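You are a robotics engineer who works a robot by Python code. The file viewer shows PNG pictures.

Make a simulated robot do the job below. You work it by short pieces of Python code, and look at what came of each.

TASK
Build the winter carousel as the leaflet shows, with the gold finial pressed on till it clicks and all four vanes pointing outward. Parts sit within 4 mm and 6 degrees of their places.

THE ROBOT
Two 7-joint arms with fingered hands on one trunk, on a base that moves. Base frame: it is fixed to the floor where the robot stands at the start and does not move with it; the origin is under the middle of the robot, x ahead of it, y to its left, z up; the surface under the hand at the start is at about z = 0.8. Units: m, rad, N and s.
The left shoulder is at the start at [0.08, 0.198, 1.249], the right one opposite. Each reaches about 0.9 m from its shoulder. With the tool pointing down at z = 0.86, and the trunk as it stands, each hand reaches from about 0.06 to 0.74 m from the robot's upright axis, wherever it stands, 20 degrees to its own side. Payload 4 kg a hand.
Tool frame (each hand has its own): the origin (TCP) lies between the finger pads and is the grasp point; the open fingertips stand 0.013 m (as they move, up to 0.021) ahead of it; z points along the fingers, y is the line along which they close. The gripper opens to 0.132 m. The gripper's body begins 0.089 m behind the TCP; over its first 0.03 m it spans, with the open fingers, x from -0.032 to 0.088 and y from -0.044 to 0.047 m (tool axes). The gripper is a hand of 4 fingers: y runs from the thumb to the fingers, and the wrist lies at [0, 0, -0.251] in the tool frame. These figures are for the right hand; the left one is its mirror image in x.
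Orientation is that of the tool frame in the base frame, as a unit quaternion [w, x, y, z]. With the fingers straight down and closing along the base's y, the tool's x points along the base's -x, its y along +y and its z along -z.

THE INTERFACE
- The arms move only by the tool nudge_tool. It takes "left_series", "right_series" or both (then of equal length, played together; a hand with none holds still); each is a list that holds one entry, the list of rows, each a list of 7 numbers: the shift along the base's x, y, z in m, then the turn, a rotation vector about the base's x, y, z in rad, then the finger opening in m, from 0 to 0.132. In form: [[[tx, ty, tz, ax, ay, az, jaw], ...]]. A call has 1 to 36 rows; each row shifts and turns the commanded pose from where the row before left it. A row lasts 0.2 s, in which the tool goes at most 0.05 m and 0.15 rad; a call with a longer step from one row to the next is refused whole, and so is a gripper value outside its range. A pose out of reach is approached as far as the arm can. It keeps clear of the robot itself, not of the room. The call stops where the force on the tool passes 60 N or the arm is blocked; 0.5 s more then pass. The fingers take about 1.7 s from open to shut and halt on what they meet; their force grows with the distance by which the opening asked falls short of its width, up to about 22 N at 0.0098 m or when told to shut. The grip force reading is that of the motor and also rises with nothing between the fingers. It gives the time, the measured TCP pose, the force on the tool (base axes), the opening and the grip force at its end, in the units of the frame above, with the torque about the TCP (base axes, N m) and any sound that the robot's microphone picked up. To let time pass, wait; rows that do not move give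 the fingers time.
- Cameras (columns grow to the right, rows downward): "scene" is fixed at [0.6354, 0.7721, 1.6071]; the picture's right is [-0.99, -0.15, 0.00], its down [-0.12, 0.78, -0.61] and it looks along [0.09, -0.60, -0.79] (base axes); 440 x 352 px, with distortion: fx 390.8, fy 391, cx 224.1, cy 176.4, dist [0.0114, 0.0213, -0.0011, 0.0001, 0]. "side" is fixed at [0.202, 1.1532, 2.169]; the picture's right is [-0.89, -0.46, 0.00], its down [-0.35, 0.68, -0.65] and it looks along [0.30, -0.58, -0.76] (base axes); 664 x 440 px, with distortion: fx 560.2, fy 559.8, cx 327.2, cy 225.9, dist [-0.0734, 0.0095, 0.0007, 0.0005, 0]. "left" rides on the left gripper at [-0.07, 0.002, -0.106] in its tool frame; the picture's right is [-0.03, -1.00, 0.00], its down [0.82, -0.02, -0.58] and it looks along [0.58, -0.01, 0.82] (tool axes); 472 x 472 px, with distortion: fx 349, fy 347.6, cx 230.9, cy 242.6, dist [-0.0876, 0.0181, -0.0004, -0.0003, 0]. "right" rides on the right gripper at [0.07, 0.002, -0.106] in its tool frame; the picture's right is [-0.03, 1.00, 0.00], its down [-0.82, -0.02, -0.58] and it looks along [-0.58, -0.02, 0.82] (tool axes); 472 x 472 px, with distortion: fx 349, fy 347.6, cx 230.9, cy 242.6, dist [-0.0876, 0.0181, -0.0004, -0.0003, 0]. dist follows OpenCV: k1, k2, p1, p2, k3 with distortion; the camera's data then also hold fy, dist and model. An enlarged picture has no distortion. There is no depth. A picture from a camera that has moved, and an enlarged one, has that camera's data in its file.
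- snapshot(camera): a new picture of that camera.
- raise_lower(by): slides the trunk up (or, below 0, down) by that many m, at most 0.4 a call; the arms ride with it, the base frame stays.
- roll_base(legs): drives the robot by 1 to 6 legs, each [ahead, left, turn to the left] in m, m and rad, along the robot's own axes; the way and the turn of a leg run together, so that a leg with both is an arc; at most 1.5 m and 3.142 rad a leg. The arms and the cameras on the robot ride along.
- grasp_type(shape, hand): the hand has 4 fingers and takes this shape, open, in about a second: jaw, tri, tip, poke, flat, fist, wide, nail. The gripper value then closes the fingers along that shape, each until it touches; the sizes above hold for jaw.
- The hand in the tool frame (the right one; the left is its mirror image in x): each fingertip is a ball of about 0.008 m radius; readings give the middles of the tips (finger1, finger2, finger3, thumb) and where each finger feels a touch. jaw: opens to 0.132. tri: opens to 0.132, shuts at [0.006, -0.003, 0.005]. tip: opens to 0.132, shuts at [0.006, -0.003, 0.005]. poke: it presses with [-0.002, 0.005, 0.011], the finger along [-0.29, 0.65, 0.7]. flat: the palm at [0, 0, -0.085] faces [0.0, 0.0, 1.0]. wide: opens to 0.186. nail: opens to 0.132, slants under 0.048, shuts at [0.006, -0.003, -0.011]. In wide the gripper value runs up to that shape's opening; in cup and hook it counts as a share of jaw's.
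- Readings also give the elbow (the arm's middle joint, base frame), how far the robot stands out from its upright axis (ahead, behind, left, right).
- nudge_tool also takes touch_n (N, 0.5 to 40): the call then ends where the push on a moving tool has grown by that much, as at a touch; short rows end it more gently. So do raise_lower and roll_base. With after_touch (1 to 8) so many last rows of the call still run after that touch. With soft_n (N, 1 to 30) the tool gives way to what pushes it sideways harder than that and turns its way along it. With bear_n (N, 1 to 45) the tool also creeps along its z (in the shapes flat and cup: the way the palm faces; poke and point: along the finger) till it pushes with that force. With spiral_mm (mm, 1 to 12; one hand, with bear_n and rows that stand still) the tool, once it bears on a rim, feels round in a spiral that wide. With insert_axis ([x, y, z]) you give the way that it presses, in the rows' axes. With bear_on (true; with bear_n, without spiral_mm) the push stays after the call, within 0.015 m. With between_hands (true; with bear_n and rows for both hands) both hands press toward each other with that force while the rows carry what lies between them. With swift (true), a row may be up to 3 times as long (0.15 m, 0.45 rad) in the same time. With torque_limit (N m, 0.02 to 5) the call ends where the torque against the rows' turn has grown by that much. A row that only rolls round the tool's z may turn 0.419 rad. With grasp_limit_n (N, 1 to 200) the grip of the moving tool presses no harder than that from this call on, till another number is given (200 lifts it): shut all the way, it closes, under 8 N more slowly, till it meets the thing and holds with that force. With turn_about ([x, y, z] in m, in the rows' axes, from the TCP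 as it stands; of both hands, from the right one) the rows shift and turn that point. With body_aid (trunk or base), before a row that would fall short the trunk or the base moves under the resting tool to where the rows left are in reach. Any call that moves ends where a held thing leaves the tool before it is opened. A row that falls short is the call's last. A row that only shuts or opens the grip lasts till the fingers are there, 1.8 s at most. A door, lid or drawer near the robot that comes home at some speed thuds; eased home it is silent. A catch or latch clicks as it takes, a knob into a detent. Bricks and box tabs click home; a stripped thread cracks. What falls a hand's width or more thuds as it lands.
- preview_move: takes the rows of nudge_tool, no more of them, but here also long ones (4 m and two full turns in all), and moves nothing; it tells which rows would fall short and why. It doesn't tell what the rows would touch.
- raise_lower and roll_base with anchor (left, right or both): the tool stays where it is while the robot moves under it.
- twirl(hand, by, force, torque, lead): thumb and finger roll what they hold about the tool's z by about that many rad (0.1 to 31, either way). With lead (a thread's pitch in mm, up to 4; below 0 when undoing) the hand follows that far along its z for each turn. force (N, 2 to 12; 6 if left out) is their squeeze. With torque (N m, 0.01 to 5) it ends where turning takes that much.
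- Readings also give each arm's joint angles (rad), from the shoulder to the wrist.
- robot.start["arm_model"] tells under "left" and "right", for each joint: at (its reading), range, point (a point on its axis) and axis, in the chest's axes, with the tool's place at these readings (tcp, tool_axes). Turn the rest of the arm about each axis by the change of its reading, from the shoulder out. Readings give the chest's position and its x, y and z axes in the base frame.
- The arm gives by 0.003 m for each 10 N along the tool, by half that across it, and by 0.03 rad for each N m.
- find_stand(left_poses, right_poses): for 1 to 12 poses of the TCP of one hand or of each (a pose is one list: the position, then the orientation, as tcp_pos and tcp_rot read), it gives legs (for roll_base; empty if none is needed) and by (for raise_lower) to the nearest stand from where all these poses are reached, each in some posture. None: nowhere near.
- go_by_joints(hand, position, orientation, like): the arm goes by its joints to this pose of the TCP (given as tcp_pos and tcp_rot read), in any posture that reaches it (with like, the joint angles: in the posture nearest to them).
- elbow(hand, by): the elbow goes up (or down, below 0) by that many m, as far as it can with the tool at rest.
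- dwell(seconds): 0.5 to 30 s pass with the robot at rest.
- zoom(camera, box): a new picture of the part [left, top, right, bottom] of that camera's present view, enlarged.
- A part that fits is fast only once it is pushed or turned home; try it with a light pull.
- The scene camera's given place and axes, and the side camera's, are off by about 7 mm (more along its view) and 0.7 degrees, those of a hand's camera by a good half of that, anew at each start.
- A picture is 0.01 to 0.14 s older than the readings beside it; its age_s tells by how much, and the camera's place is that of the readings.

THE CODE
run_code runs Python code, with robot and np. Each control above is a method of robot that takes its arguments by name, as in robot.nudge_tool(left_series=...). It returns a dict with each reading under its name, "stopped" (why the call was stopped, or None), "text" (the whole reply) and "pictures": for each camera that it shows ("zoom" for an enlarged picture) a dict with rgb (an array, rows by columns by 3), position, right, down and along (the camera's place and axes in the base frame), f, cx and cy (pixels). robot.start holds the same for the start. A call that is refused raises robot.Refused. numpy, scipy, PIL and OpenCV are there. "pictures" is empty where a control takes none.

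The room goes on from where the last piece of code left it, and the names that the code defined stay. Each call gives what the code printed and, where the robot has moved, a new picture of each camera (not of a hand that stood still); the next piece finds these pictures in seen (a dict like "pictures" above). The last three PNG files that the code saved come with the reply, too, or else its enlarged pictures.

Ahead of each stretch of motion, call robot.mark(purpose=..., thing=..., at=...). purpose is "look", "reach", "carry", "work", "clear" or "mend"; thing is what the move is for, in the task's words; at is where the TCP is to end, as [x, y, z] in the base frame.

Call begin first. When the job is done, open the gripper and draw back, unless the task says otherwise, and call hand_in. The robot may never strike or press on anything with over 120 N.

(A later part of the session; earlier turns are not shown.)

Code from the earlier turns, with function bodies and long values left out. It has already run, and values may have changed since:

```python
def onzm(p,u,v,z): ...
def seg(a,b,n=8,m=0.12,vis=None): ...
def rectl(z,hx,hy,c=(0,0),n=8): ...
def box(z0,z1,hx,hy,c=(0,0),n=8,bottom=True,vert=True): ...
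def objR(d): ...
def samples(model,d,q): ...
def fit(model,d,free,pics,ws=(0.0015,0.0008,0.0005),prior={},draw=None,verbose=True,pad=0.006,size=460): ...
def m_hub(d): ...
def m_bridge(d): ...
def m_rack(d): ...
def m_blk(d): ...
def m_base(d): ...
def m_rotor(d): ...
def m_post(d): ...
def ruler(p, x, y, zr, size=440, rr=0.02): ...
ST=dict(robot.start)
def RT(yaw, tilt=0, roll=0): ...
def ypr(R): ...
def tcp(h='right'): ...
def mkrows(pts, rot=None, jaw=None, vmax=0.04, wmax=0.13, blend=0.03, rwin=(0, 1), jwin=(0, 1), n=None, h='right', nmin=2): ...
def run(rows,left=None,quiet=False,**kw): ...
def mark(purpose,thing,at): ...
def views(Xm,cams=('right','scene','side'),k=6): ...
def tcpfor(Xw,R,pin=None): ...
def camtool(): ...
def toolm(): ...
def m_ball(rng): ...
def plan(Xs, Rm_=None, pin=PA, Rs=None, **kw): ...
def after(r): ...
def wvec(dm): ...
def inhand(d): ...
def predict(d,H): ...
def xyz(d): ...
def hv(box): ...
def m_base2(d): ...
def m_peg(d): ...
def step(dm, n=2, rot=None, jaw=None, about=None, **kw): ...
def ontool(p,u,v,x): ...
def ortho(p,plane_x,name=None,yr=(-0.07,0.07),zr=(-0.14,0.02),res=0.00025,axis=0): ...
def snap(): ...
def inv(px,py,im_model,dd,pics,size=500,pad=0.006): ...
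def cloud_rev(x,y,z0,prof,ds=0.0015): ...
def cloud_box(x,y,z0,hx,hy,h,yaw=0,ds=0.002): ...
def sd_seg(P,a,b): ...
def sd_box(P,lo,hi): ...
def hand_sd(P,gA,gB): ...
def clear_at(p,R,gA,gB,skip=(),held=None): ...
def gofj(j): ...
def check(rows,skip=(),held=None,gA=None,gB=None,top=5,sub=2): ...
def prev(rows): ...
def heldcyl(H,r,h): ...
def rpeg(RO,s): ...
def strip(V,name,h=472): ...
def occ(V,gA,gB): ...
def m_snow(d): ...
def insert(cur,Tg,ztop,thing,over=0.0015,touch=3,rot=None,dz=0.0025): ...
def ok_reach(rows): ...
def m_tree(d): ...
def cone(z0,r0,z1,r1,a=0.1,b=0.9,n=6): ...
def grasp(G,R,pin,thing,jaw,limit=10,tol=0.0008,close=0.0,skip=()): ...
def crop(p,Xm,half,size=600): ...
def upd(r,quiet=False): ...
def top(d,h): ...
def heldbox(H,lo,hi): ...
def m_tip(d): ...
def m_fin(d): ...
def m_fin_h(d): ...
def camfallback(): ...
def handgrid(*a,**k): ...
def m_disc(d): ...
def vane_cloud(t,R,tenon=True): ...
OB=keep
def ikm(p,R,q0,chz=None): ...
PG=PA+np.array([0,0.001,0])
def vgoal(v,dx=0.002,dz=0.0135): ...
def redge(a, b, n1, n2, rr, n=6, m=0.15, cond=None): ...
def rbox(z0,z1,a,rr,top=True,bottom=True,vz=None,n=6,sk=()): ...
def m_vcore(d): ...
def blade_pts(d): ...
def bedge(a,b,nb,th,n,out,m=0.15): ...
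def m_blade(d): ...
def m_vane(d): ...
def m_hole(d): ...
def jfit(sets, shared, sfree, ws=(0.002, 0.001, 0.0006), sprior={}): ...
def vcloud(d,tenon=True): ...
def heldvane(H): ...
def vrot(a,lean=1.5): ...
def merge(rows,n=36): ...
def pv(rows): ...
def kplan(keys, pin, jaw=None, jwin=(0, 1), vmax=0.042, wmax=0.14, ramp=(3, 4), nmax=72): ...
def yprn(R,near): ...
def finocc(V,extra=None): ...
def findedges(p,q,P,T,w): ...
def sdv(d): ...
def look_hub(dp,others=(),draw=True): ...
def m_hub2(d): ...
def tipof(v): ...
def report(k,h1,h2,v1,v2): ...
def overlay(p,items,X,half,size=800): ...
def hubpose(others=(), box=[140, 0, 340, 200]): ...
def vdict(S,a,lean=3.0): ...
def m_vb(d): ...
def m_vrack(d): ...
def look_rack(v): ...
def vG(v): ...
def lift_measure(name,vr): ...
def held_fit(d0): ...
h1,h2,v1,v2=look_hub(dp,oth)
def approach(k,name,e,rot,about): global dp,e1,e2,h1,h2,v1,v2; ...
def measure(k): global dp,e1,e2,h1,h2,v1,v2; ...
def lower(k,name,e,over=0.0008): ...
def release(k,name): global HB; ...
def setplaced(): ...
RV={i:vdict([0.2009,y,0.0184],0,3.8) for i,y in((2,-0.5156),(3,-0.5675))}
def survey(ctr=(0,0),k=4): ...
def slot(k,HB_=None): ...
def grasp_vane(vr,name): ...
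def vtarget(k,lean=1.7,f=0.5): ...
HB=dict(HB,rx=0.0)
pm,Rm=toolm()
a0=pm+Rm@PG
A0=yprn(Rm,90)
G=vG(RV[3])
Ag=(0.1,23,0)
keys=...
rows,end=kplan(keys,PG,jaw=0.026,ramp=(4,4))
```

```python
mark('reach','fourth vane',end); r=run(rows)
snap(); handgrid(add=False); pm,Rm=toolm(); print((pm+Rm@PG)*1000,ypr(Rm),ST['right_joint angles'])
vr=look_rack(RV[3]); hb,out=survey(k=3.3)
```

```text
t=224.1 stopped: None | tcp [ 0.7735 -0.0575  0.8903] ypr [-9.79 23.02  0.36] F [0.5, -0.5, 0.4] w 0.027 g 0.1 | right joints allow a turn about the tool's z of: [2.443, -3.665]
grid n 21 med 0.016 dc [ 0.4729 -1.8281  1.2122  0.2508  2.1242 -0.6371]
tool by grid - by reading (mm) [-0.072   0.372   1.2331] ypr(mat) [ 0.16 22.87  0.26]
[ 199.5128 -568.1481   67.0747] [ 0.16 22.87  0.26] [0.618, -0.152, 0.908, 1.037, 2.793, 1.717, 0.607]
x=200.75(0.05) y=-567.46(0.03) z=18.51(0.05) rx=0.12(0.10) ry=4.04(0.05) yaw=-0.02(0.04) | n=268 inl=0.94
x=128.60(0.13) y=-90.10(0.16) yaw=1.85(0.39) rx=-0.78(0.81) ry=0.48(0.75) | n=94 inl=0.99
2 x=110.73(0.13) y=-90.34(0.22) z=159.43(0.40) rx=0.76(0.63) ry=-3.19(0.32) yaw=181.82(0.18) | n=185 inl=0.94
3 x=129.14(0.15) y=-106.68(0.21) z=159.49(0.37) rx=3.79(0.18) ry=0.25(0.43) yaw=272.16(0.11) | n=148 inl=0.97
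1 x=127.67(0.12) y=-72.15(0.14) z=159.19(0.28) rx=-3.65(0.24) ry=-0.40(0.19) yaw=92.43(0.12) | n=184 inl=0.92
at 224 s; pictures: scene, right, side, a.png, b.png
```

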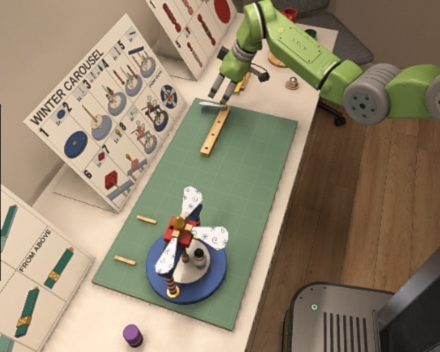

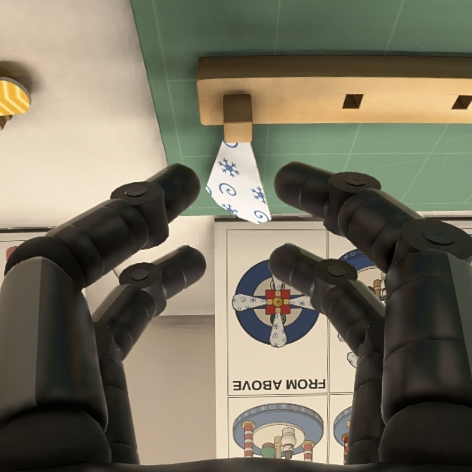

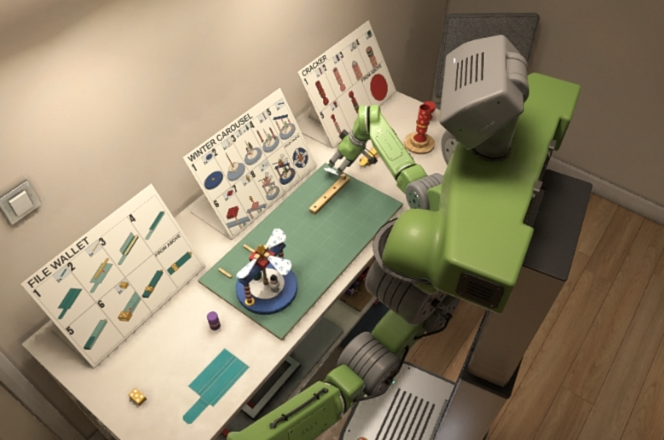

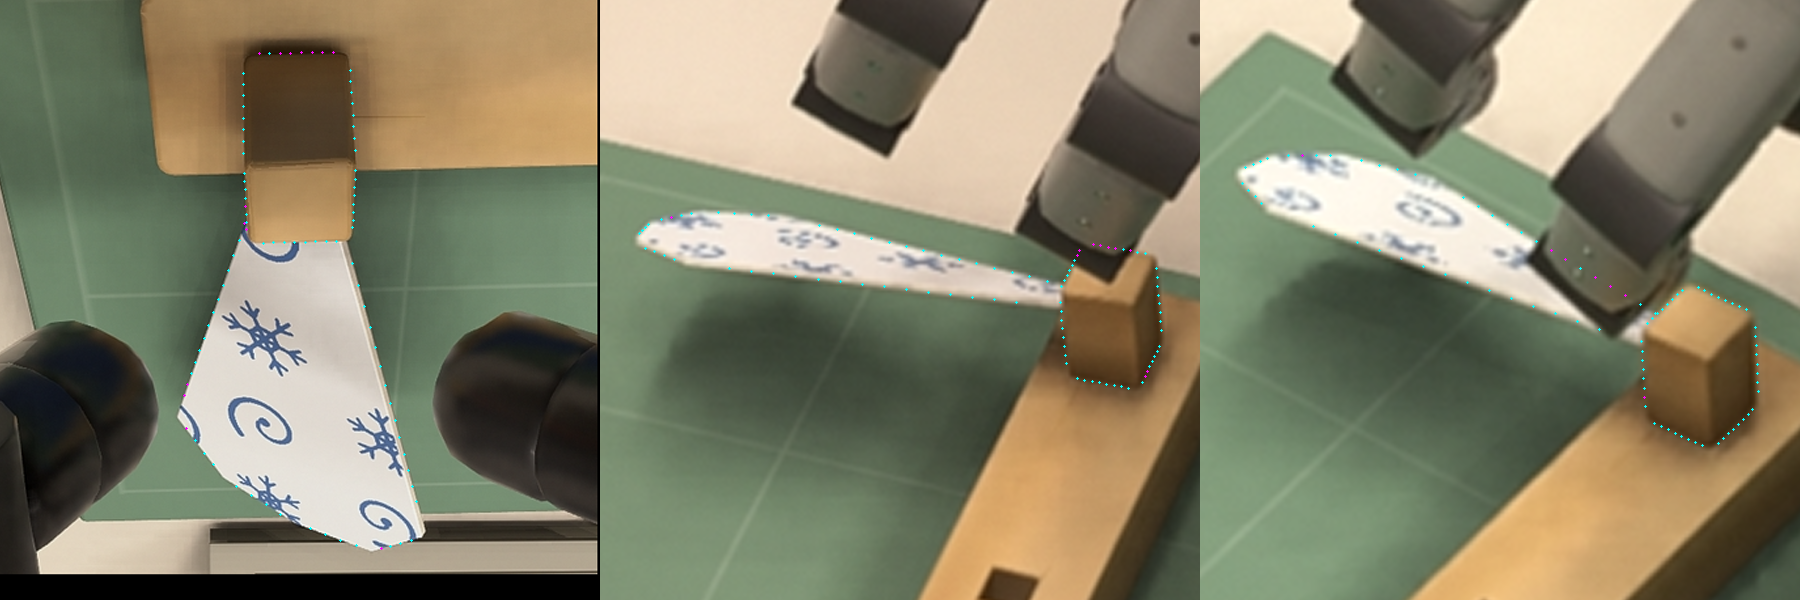

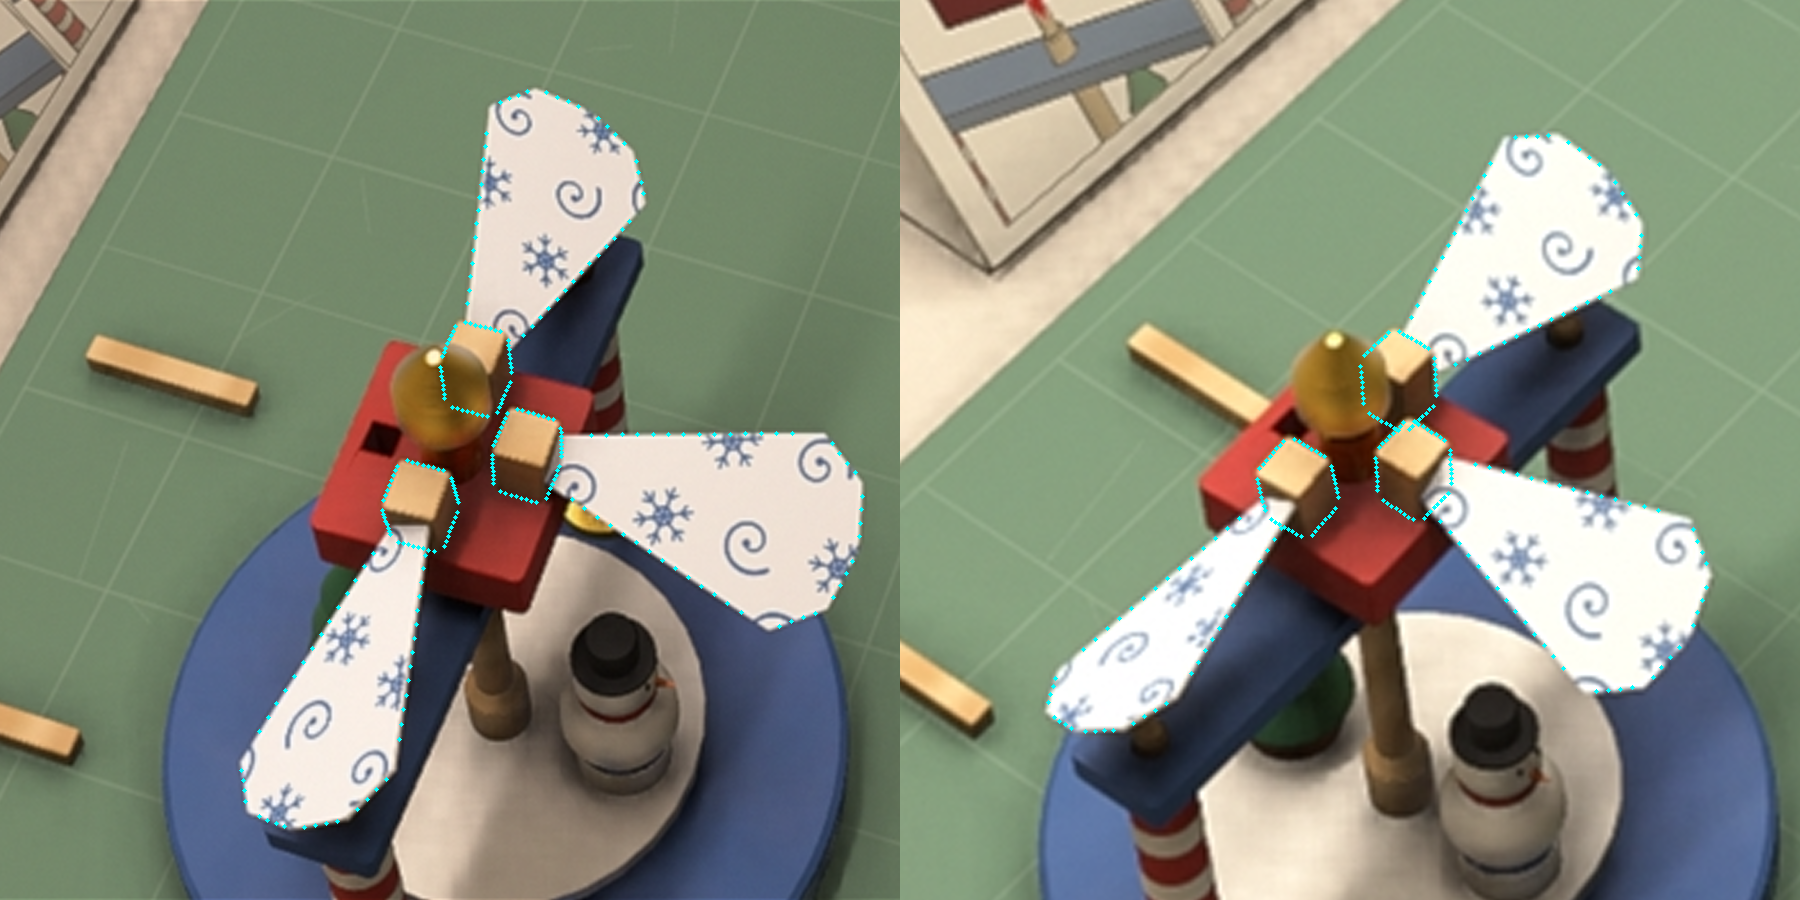

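```python
HB=dict(HB,x=0.1286,y=-0.0896,yaw=np.radians(2.1),rx=0,ry=0); setplaced()
def vG(v): return xyz(v)+objR(v)@[0.0027,0,0.0138]
ok=grasp_vane(vr,'fourth vane')
if ok and ST['right_touch'] and ST['right_touch'][0] and ST['right_touch'][3] and ST['right_gripper_force']>8:
    lift_measure('fourth vane',vr)
    dv=held_fit(dict(vr,z=vr['z']+0.0405)); HV=inhand(dv)
```

```text
rows 4 clearance: [('vane3-A', np.float64(4.0), 4), ('vane3-B', np.float64(4.9), 4), ('rack-A', np.float64(5.8), 4)]
4 every row is in reach
t=225.2 stopped: None | tcp [ 0.7787 -0.0563  0.8567] ypr [-9.61 23.5   0.01] F [0.4, 0.3, 0.2] w 0.027 g 0.0 | right joints allow a turn about the tool's z of: [2.269, -3.665]
grid n 12 med 0.009 dc [-0.7265  0.9285  0.9448 -0.3456  2.3024  0.3646]
tool by grid - by reading (mm) [-0.7113 -0.603   0.2857] ypr(mat) [ 0.33 23.44 -0.06]
x=201.43(0.15) y=-567.42(0.01) z=18.07(0.14) | n=82 inl=0.95
pinch - target [-1.1791  0.3252  0.7324]
t=226.5 stopped: None | tcp [ 0.7785 -0.0564  0.8565] ypr [-9.61 23.5   0.01] F [-1.3, 0.9, 0.2] w 0.0058 g 2.2 | right joints allow a turn about the tool's z of: [2.269, -3.665]
t=227.2 stopped: None | tcp [ 0.7785 -0.0566  0.8565] ypr [-9.61 23.5   0.01] F [-0.3, 0.3, -1.2] w 0.0045 g 10.2 | 
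[[0.0175, 0.013, 0.005], [-0.0178, 0.0057, 0.0052], [-0.0183, -0.0056, 0.0039], [0.018, -0.0103, 0.0047]] [[0.018, 0.0075, 0.005], None, None, [0.0172, -0.0047, 0.0044]]
t=228.7 stopped: None | tcp [ 0.777  -0.0574  0.8984] ypr [-9.5  23.64 -0.01] F [0.2, -0.6, -0.7] w 0.0044 g 9.6 | right joints allow a turn about the tool's z of: [2.443, -3.665]
[[0.0175, 0.013, 0.005], [-0.0178, 0.0057, 0.0052], [-0.0183, -0.0056, 0.0039], [0.018, -0.0103, 0.0047]] [[0.0181, 0.0072, 0.0047], None, None, [0.0181, -0.0049, 0.0049]]
grid n 30 med 0.012 dc [ 0.2178  0.4712  0.5702 -0.147   1.9111 -2.1709]
tool by grid - by reading (mm) [ 0.4007  0.5626 -0.9915] ypr(mat) [ 0.33 23.51 -0.1 ]
pinch [ 203.5536 -567.3398   72.7865] [ 0.33 23.51 -0.1 ]
x=200.68(0.04) y=-566.97(0.02) z=59.50(0.05) rx=-0.03(0.08) ry=3.83(0.08) yaw=0.43(0.04) | n=247 inl=0.88
pinch in vane [ 1.9779 -0.3931 13.4523]
at 229 s; pictures: scene, right, side, b.png, a.png
```

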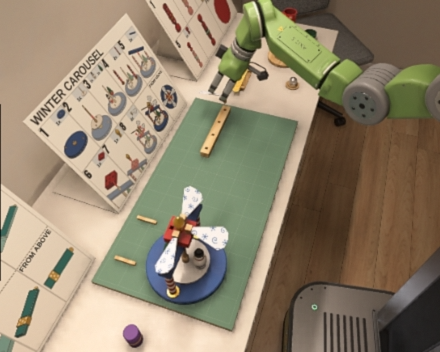

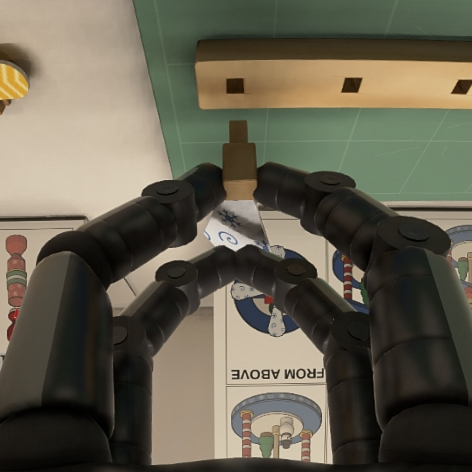

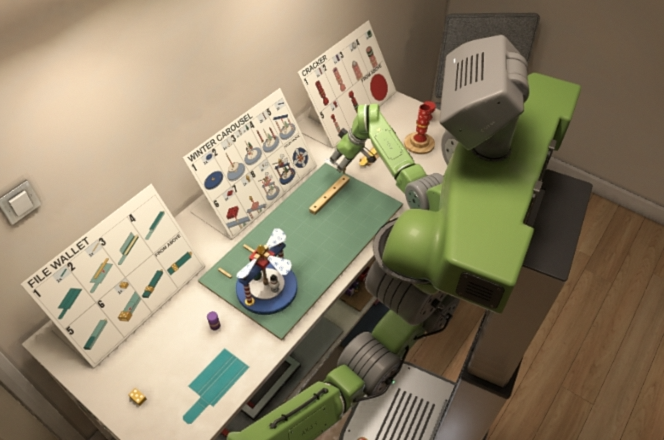

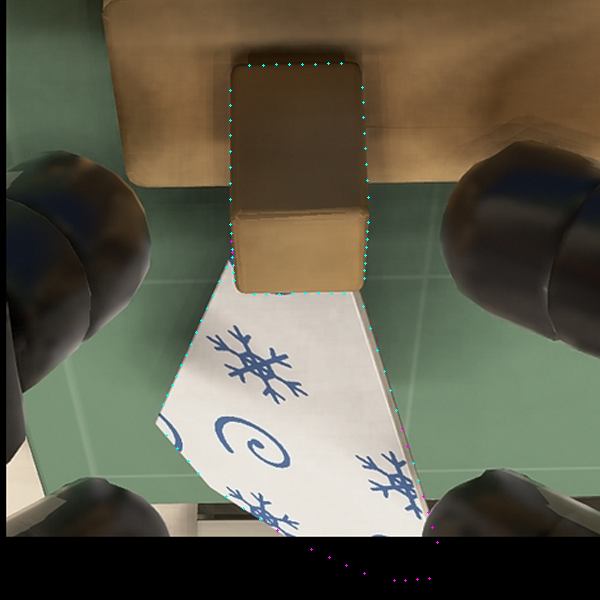

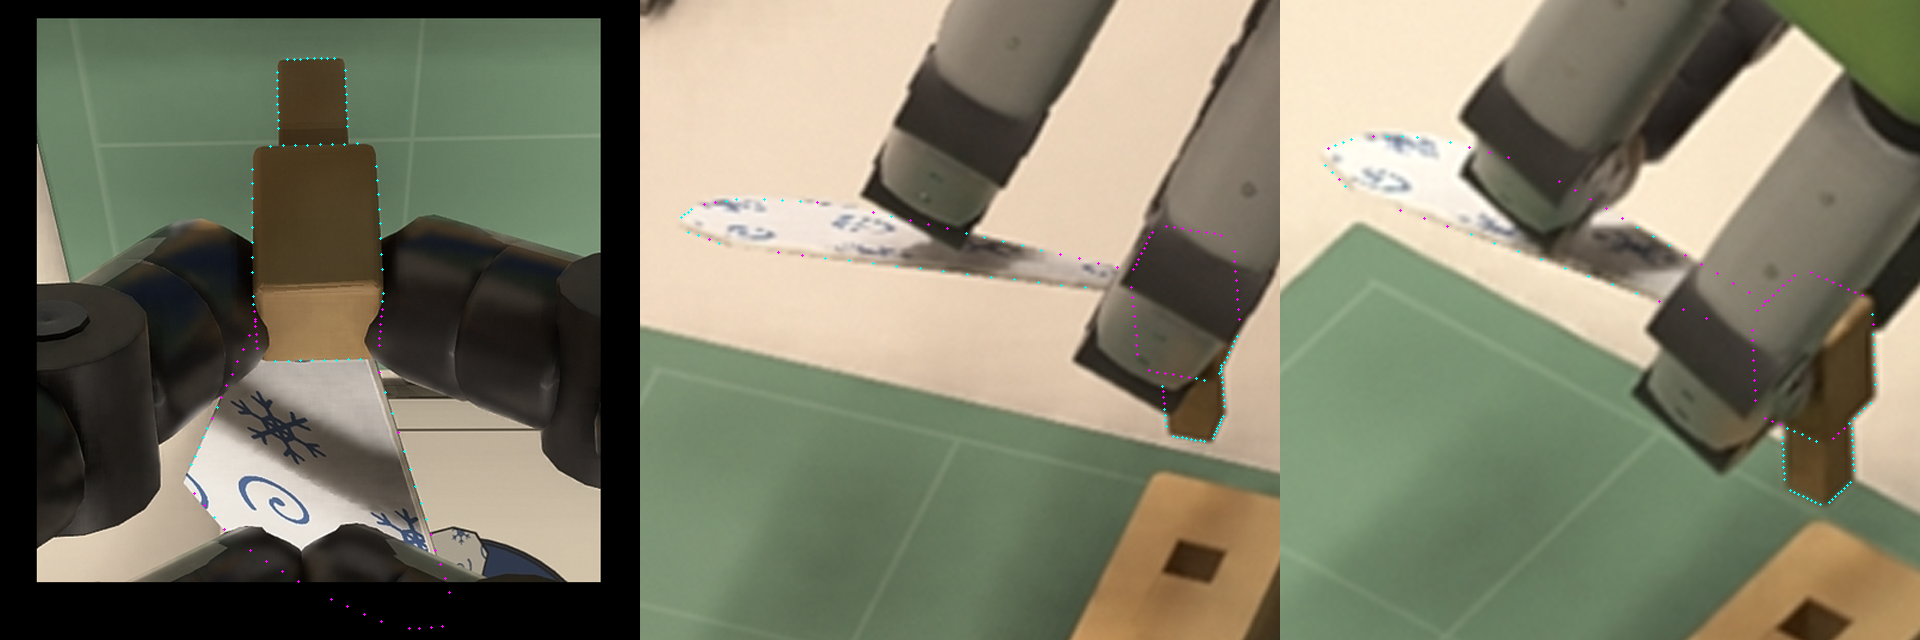

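```python
OB.pop('vane3',None)
S,a,Rv=vtarget(0,lean=2.0); Rt=Rv@HV[1].T; At=yprn(Rt,0); u=np.array([np.cos(a),np.sin(a),0]); v0=xyz(dv); print(S,At)
Hv1=S+u*0.007+[0,0,0.0205]
keys=[(v0+[-0.005,0.015,0.06],(1,23,0)),([0.19,-0.40,0.185],(2,22,0)),([0.188,-0.20,0.215],(2,23,0)),([0.182,-0.108,0.203],(2,25,0)),(Hv1+u*0.014+[0,0,0.005],At),(Hv1,At)]
rows,end=kplan(keys,HV[0],ramp=(3,5)); check(rows,held=heldvane(HV),gA=0.0125,gB=0.0067,top=12); pv(rows)
dn=[[*wvec(-u*0.007+[0,0,-0.004]),0,0,0,0],[0,0,-0.008,0,0,0,0],[0,0,-0.0085,0,0,0,0]]
pv(rows+dn); check(rows+dn,held=heldvane(HV),gA=0.0125,gB=0.0067,top=8); print(np.round(np.array(rows)[:,:3]*1000,1))
```

```text
[ 0.1456 -0.089   0.158 ] [ 1.9945 25.3372 -0.0942]
rows 18 clearance: [('hub-held', np.float64(6.5), 18), ('fin-held', np.float64(7.7), 18), ('fin-A', np.float64(10.1), 18), ('pv1-held', np.float64(13.8), 18), ('pv3-held', np.float64(13.8), 18), ('rotor-held', np.float64(17.1), 18), ('pv3-A', np.float64(17.4), 18), ('pv1-A', np.float64(17.4), 18), ('rotor-A', np.float64(25.5), 18), ('hub-A', np.float64(26.2), 18), ('pv2-held', np.float64(30.7), 18), ('rack-held', np.float64(31.3), 1)]
18 every row is in reach
21 every row is in reach
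rows 21 clearance: [('hub-held', np.float64(-3.1), 20), ('fin-held', np.float64(0.8), 19), ('pv3-A', np.float64(1.8), 21), ('pv1-A', np.float64(1.8), 21), ('fin-A', np.float64(3.7), 20), ('hub-A', np.float64(5.7), 21), ('pv1-held', np.float64(7.5), 21), ('pv3-held', np.float64(7.5), 21)]
[[ -0.6   0.9   9.3]
 [ -1.1   4.2  22.4]
 [ -0.2  14.1  33.1]
 [  3.6  32.1  23.5]
 [  5.1  36.9  15.2]
 [  5.7  38.1  11.5]
 [  5.9  38.6   9.6]
 [  6.2  38.8   8.9]
 [  6.4  38.9   8.1]
 [  6.4  39.1   6.8]
 [  6.4  39.4   4.8]
 [  6.1  39.7   2.1]
 [  5.4  39.8  -1.6]
 [  3.4  36.5  -5.1]
 [ -0.8  27.1  -9.2]
 [ -8.5  13.3 -13.3]
 [-11.3   2.2  -5.4]
 [ -4.7   0.5  -1.2]]
at 229 s; pictures: scene, side
```

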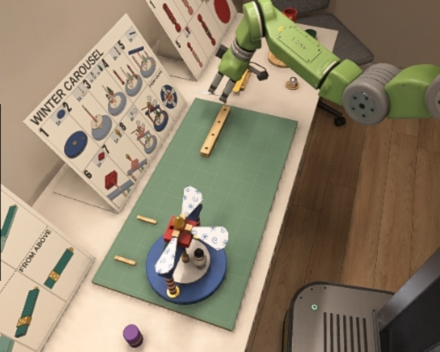

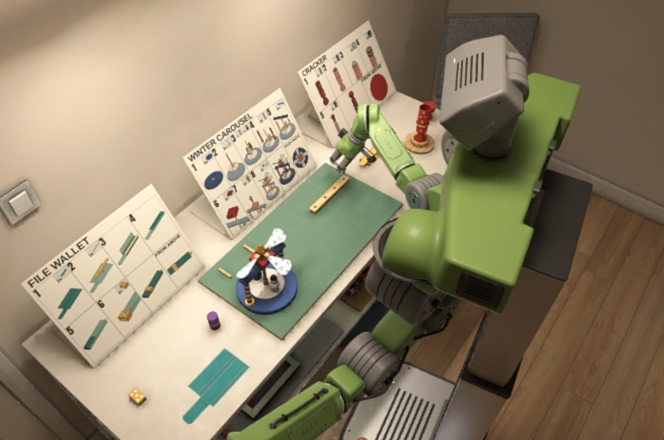

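```python
rows,end=kplan(keys,HV[0],ramp=(3,8)); check(rows,held=heldvane(HV),gA=0.0125,gB=0.0067,top=4)
if pv(rows):
    mark('carry','fourth vane',end); r=run(rows); measure(0)
```

```text
rows 19 clearance: [('hub-held', np.float64(6.5), 19), ('fin-held', np.float64(7.7), 19), ('fin-A', np.float64(10.1), 19), ('pv1-held', np.float64(13.8), 19)]
19 every row is in reach
t=232.8 stopped: None | tcp [0.8104 0.4237 1.0171] ypr [-8.36 24.89  0.08] F [0.5, -0.1, 0.2] w 0.0044 g 9.9 | right joints allow a turn about the tool's z of: [1.745, -4.712]
grid n 20 med 0.009 dc [-0.4105  0.3564  0.2124 -1.461  -0.7988 -1.7634]
tool by grid - by reading (mm) [-1.2355 -0.198   0.2629] ypr(mat) [ 1.52 24.88 -0.02]
x=128.18(0.13) y=-89.86(0.05) z=142.05(0.13) yaw=2.30(0.15) | n=18 inl=1.00
hub/hand x=128.59(0.12) y=-89.60(0.04) z=142.02(0.12) yaw=2.24(0.14) | n=18 inl=1.00
hub/fixed x=128.58(0.05) y=-89.84(0.05) yaw=2.39(0.16) | n=70 inl=1.00
pred       [150.98 -88.04 178.98] [-0.    2.46  1.66]
vane/hand x=151.33(0.30) y=-88.01(0.04) z=178.84(0.22) rx=0.22(0.19) ry=2.26(0.08) yaw=1.72(0.05) | n=53 inl=0.92
vane/fix  x=150.98(0.29) y=-87.71(0.28) z=179.77(0.54) | n=95 inl=0.88
hole - tip: hand [-5.2  -0.98 -6.83] fixed [-4.86 -1.48 -7.79] dyaw 0.52
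hole - tip by the grip [-4.8  -0.9  -6.97] [-0.56, 0.003, 0.97, 1.126, 2.098, 2.178, 1.417]
at 233 s; pictures: scene, right, side, a.png, b.png
```

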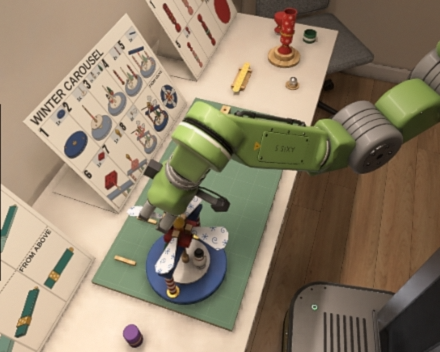

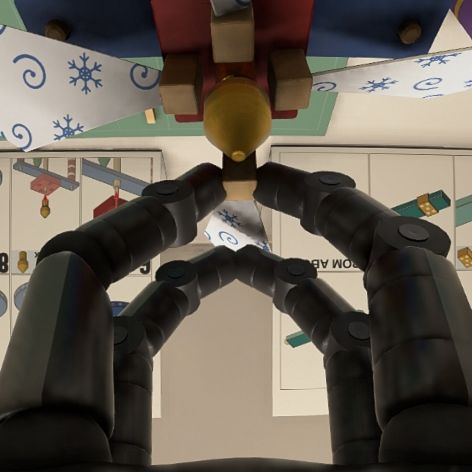

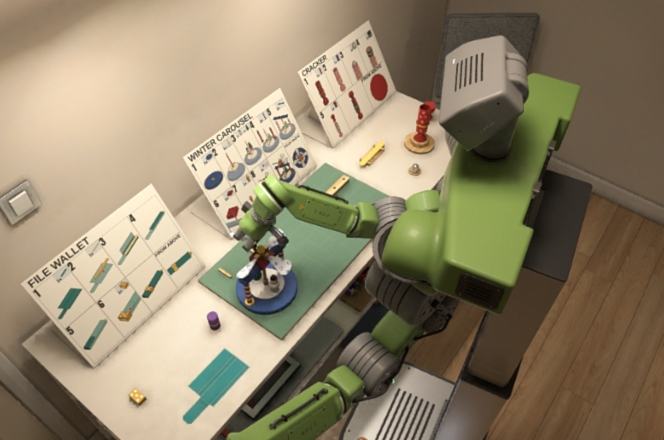

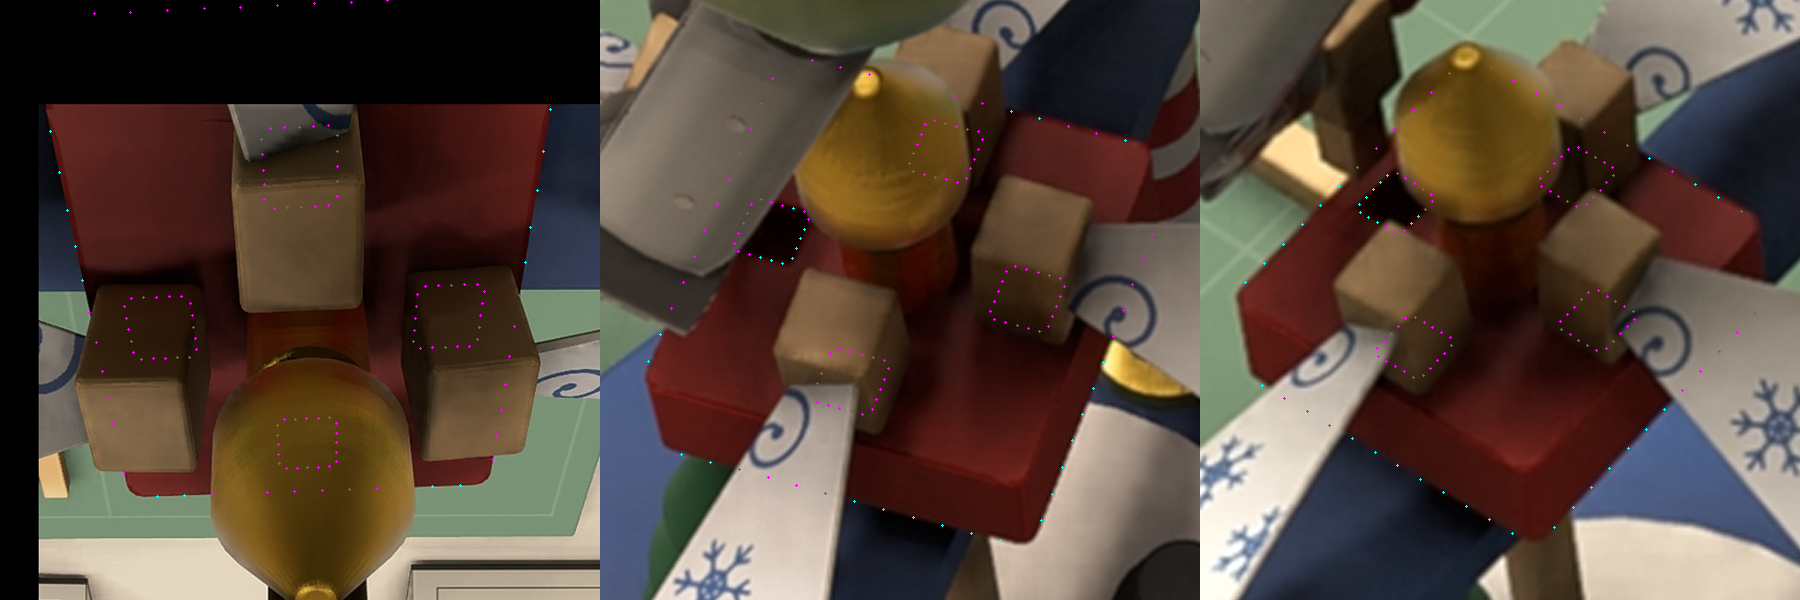

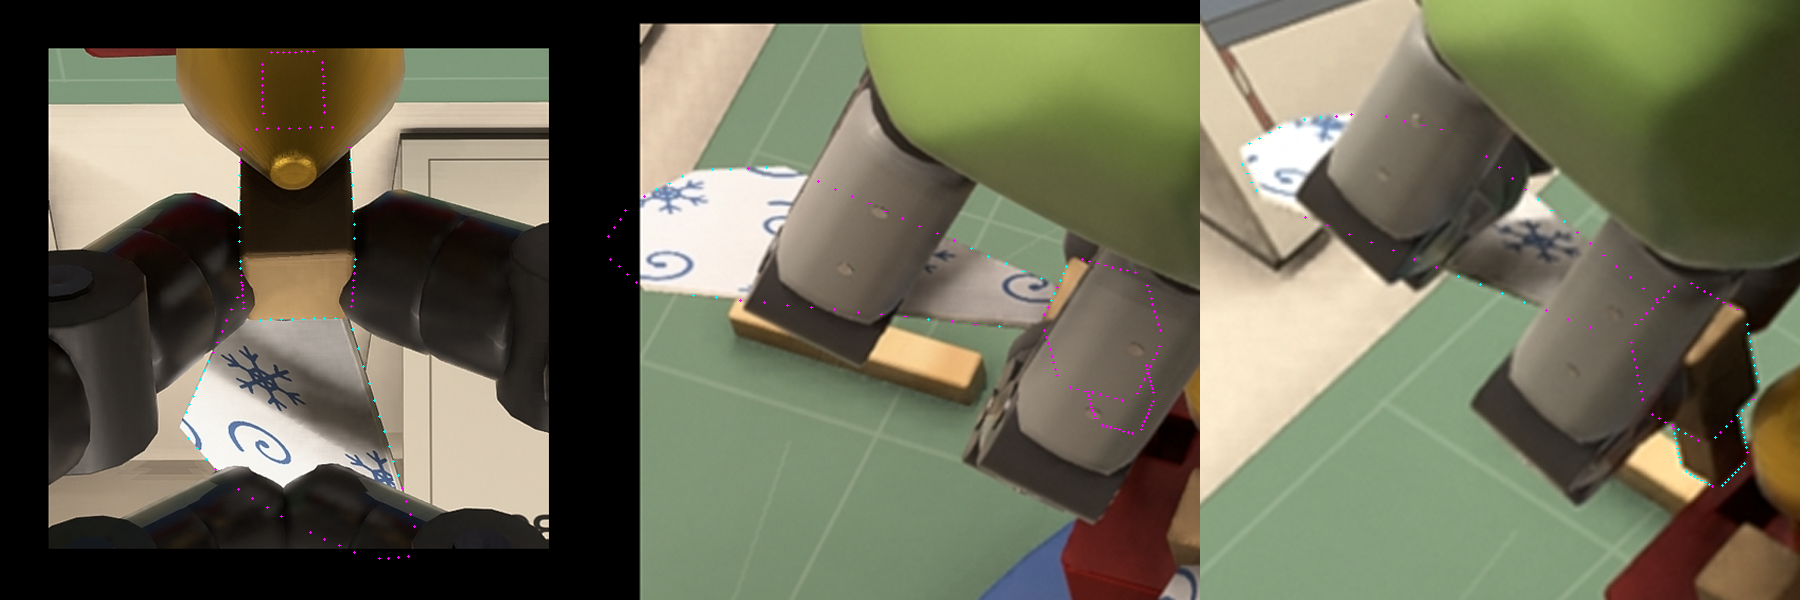

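```python
approach(0,'fourth vane',[-0.0047,-0.001,-0.0048],[0,-0.4,0.4],tipof(v1))
```

```text
t=233.5 stopped: None | tcp [0.8049 0.4239 1.0121] ypr [-7.94 25.35  0.26] F [0.0, 0.5, -0.6] w 0.0044 g 10.2 | right joints allow a turn about the tool's z of: [1.745, -4.712]
few grid points 2
x=128.46(0.19) y=-89.58(0.08) z=141.75(0.13) yaw=2.46(0.30) | n=18 inl=0.89
hub/hand x=128.57(0.13) y=-89.62(0.05) z=141.96(0.13) yaw=2.33(0.15) | n=18 inl=1.00
hub/fixed x=128.55(0.07) y=-89.83(0.06) yaw=2.42(0.20) | n=57 inl=1.00
pred       [146.2  -88.56 173.92] [0.08 2.06 2.29]
vane/hand x=146.29(0.25) y=-88.55(0.07) z=173.97(0.18) rx=0.28(0.21) ry=1.91(0.08) yaw=2.40(0.07) | n=41 inl=0.95
vane/fix  x=146.59(0.23) y=-88.81(0.24) z=173.90(0.47) | n=73 inl=0.86
hole - tip: hand [-0.27 -0.45 -2.02] fixed [-0.59 -0.37 -1.92] dyaw -0.07
hole - tip by the grip [-0.14 -0.39 -1.98] [-0.567, -0.023, 0.967, 1.152, 2.105, 2.162, 1.426]
at 234 s; pictures: scene, right, side, a.png, b.png
```

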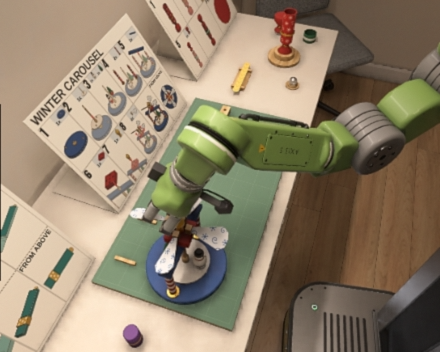

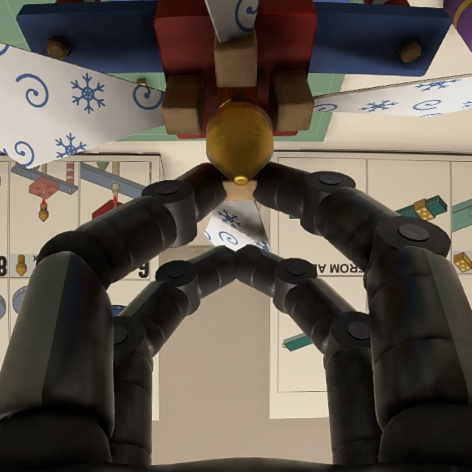

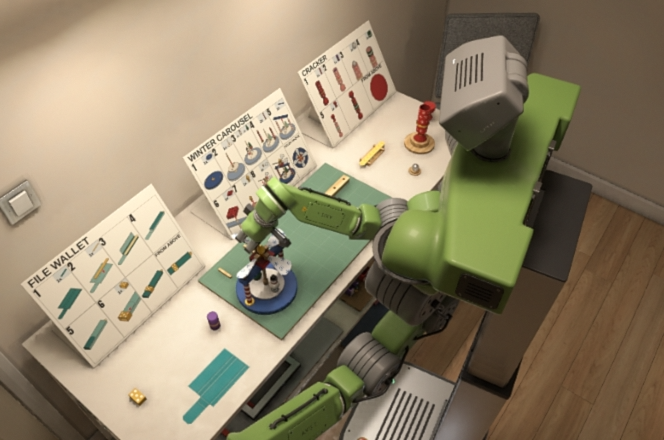

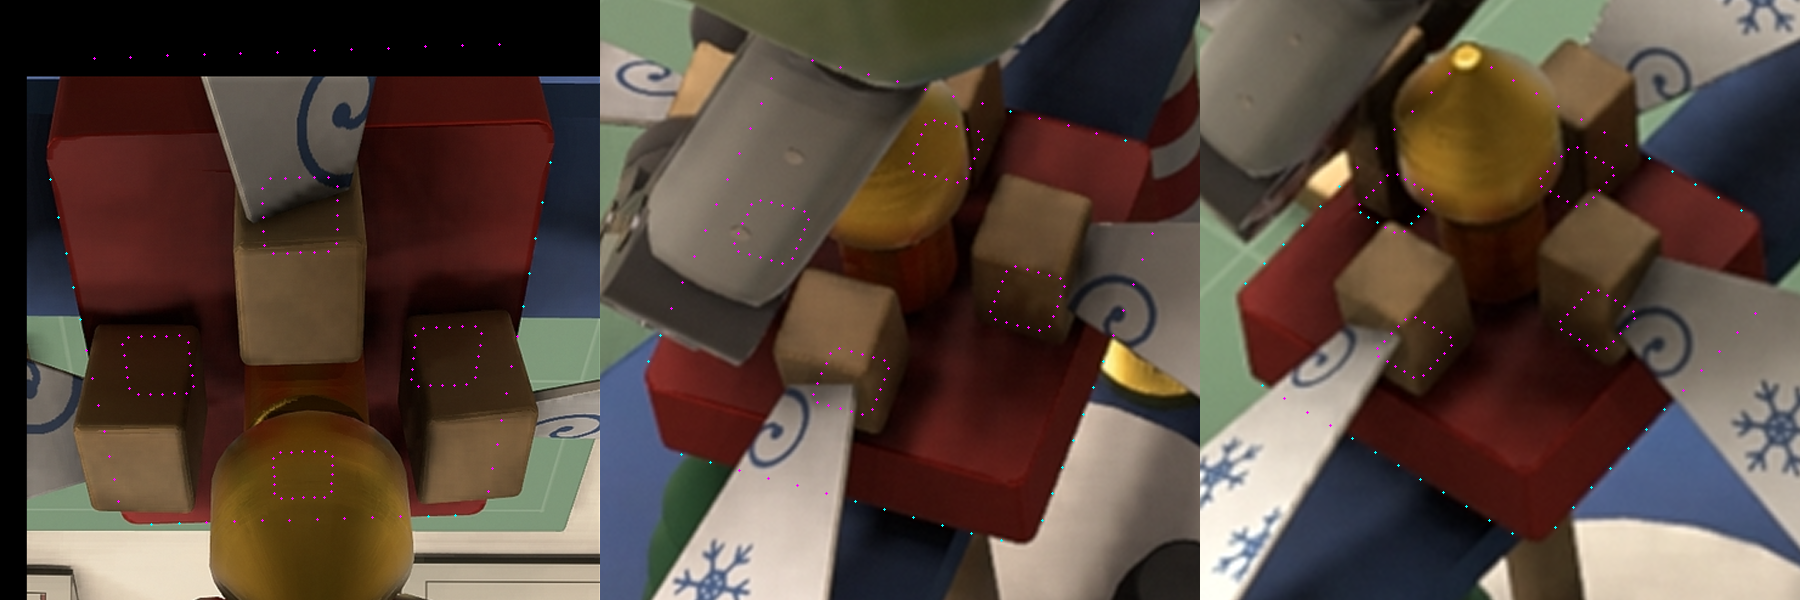

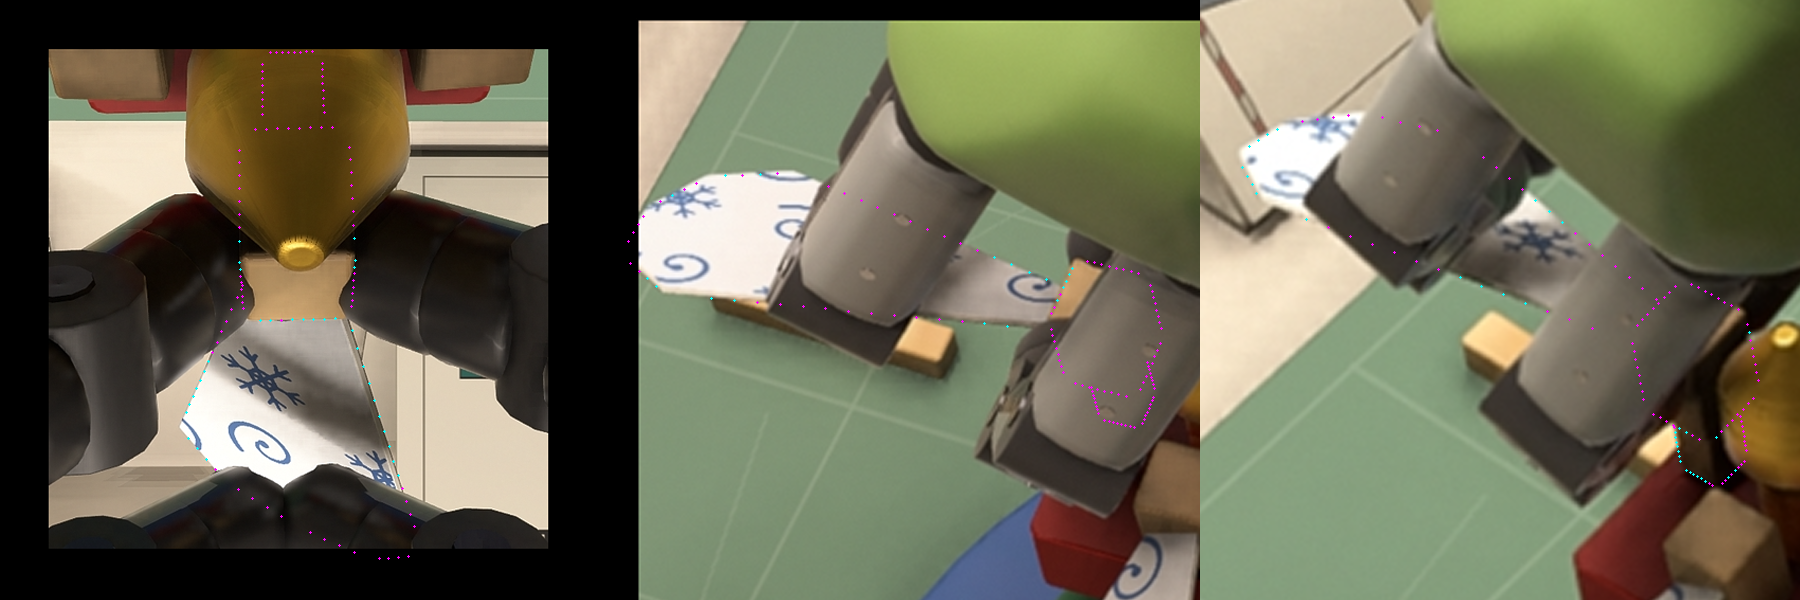

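```python
lower(0,'fourth vane',[-0.00025,-0.0004,-0.002],over=0.0006)
```

```text
t=235.6 stopped: None | tcp [0.806  0.4245 0.9955] ypr [-7.93 25.22  0.25] F [-0.9, 0.2, 1.2] w 0.0044 g 9.8 | right joints allow a turn about the tool's z of: [1.571, -4.712]
few grid points 4
x=129.19(0.09) y=-90.16(0.05) z=141.97(0.16) yaw=1.84(0.10) | n=21 inl=1.00
hub/hand x=128.59(0.09) y=-89.61(0.05) z=142.05(0.17) yaw=1.83(0.11) | n=20 inl=1.00
hub/fixed x=128.91(0.10) y=-90.22(0.06) yaw=3.17(0.20) | n=41 inl=0.93
pred       [146.27 -88.9  156.77] [0.08 2.21 2.19]
vane/hand x=146.35(0.31) y=-88.68(0.32) z=156.84(0.29) rx=0.70(0.56) ry=2.13(0.38) yaw=2.02(0.32) | n=22 inl=0.95
vane/fix  x=146.10(0.24) y=-89.29(0.26) z=157.36(0.52) | n=58 inl=0.91
hole - tip: hand [-0.25 -0.56 15.2 ] fixed [ 0.3  -0.16 14.62] dyaw -0.19
hole - tip by the grip [-0.15 -0.19 15.27] [-0.567, -0.028, 0.925, 1.164, 2.136, 2.114, 1.463]
at 236 s; pictures: scene, right, side, a.png, b.png
```

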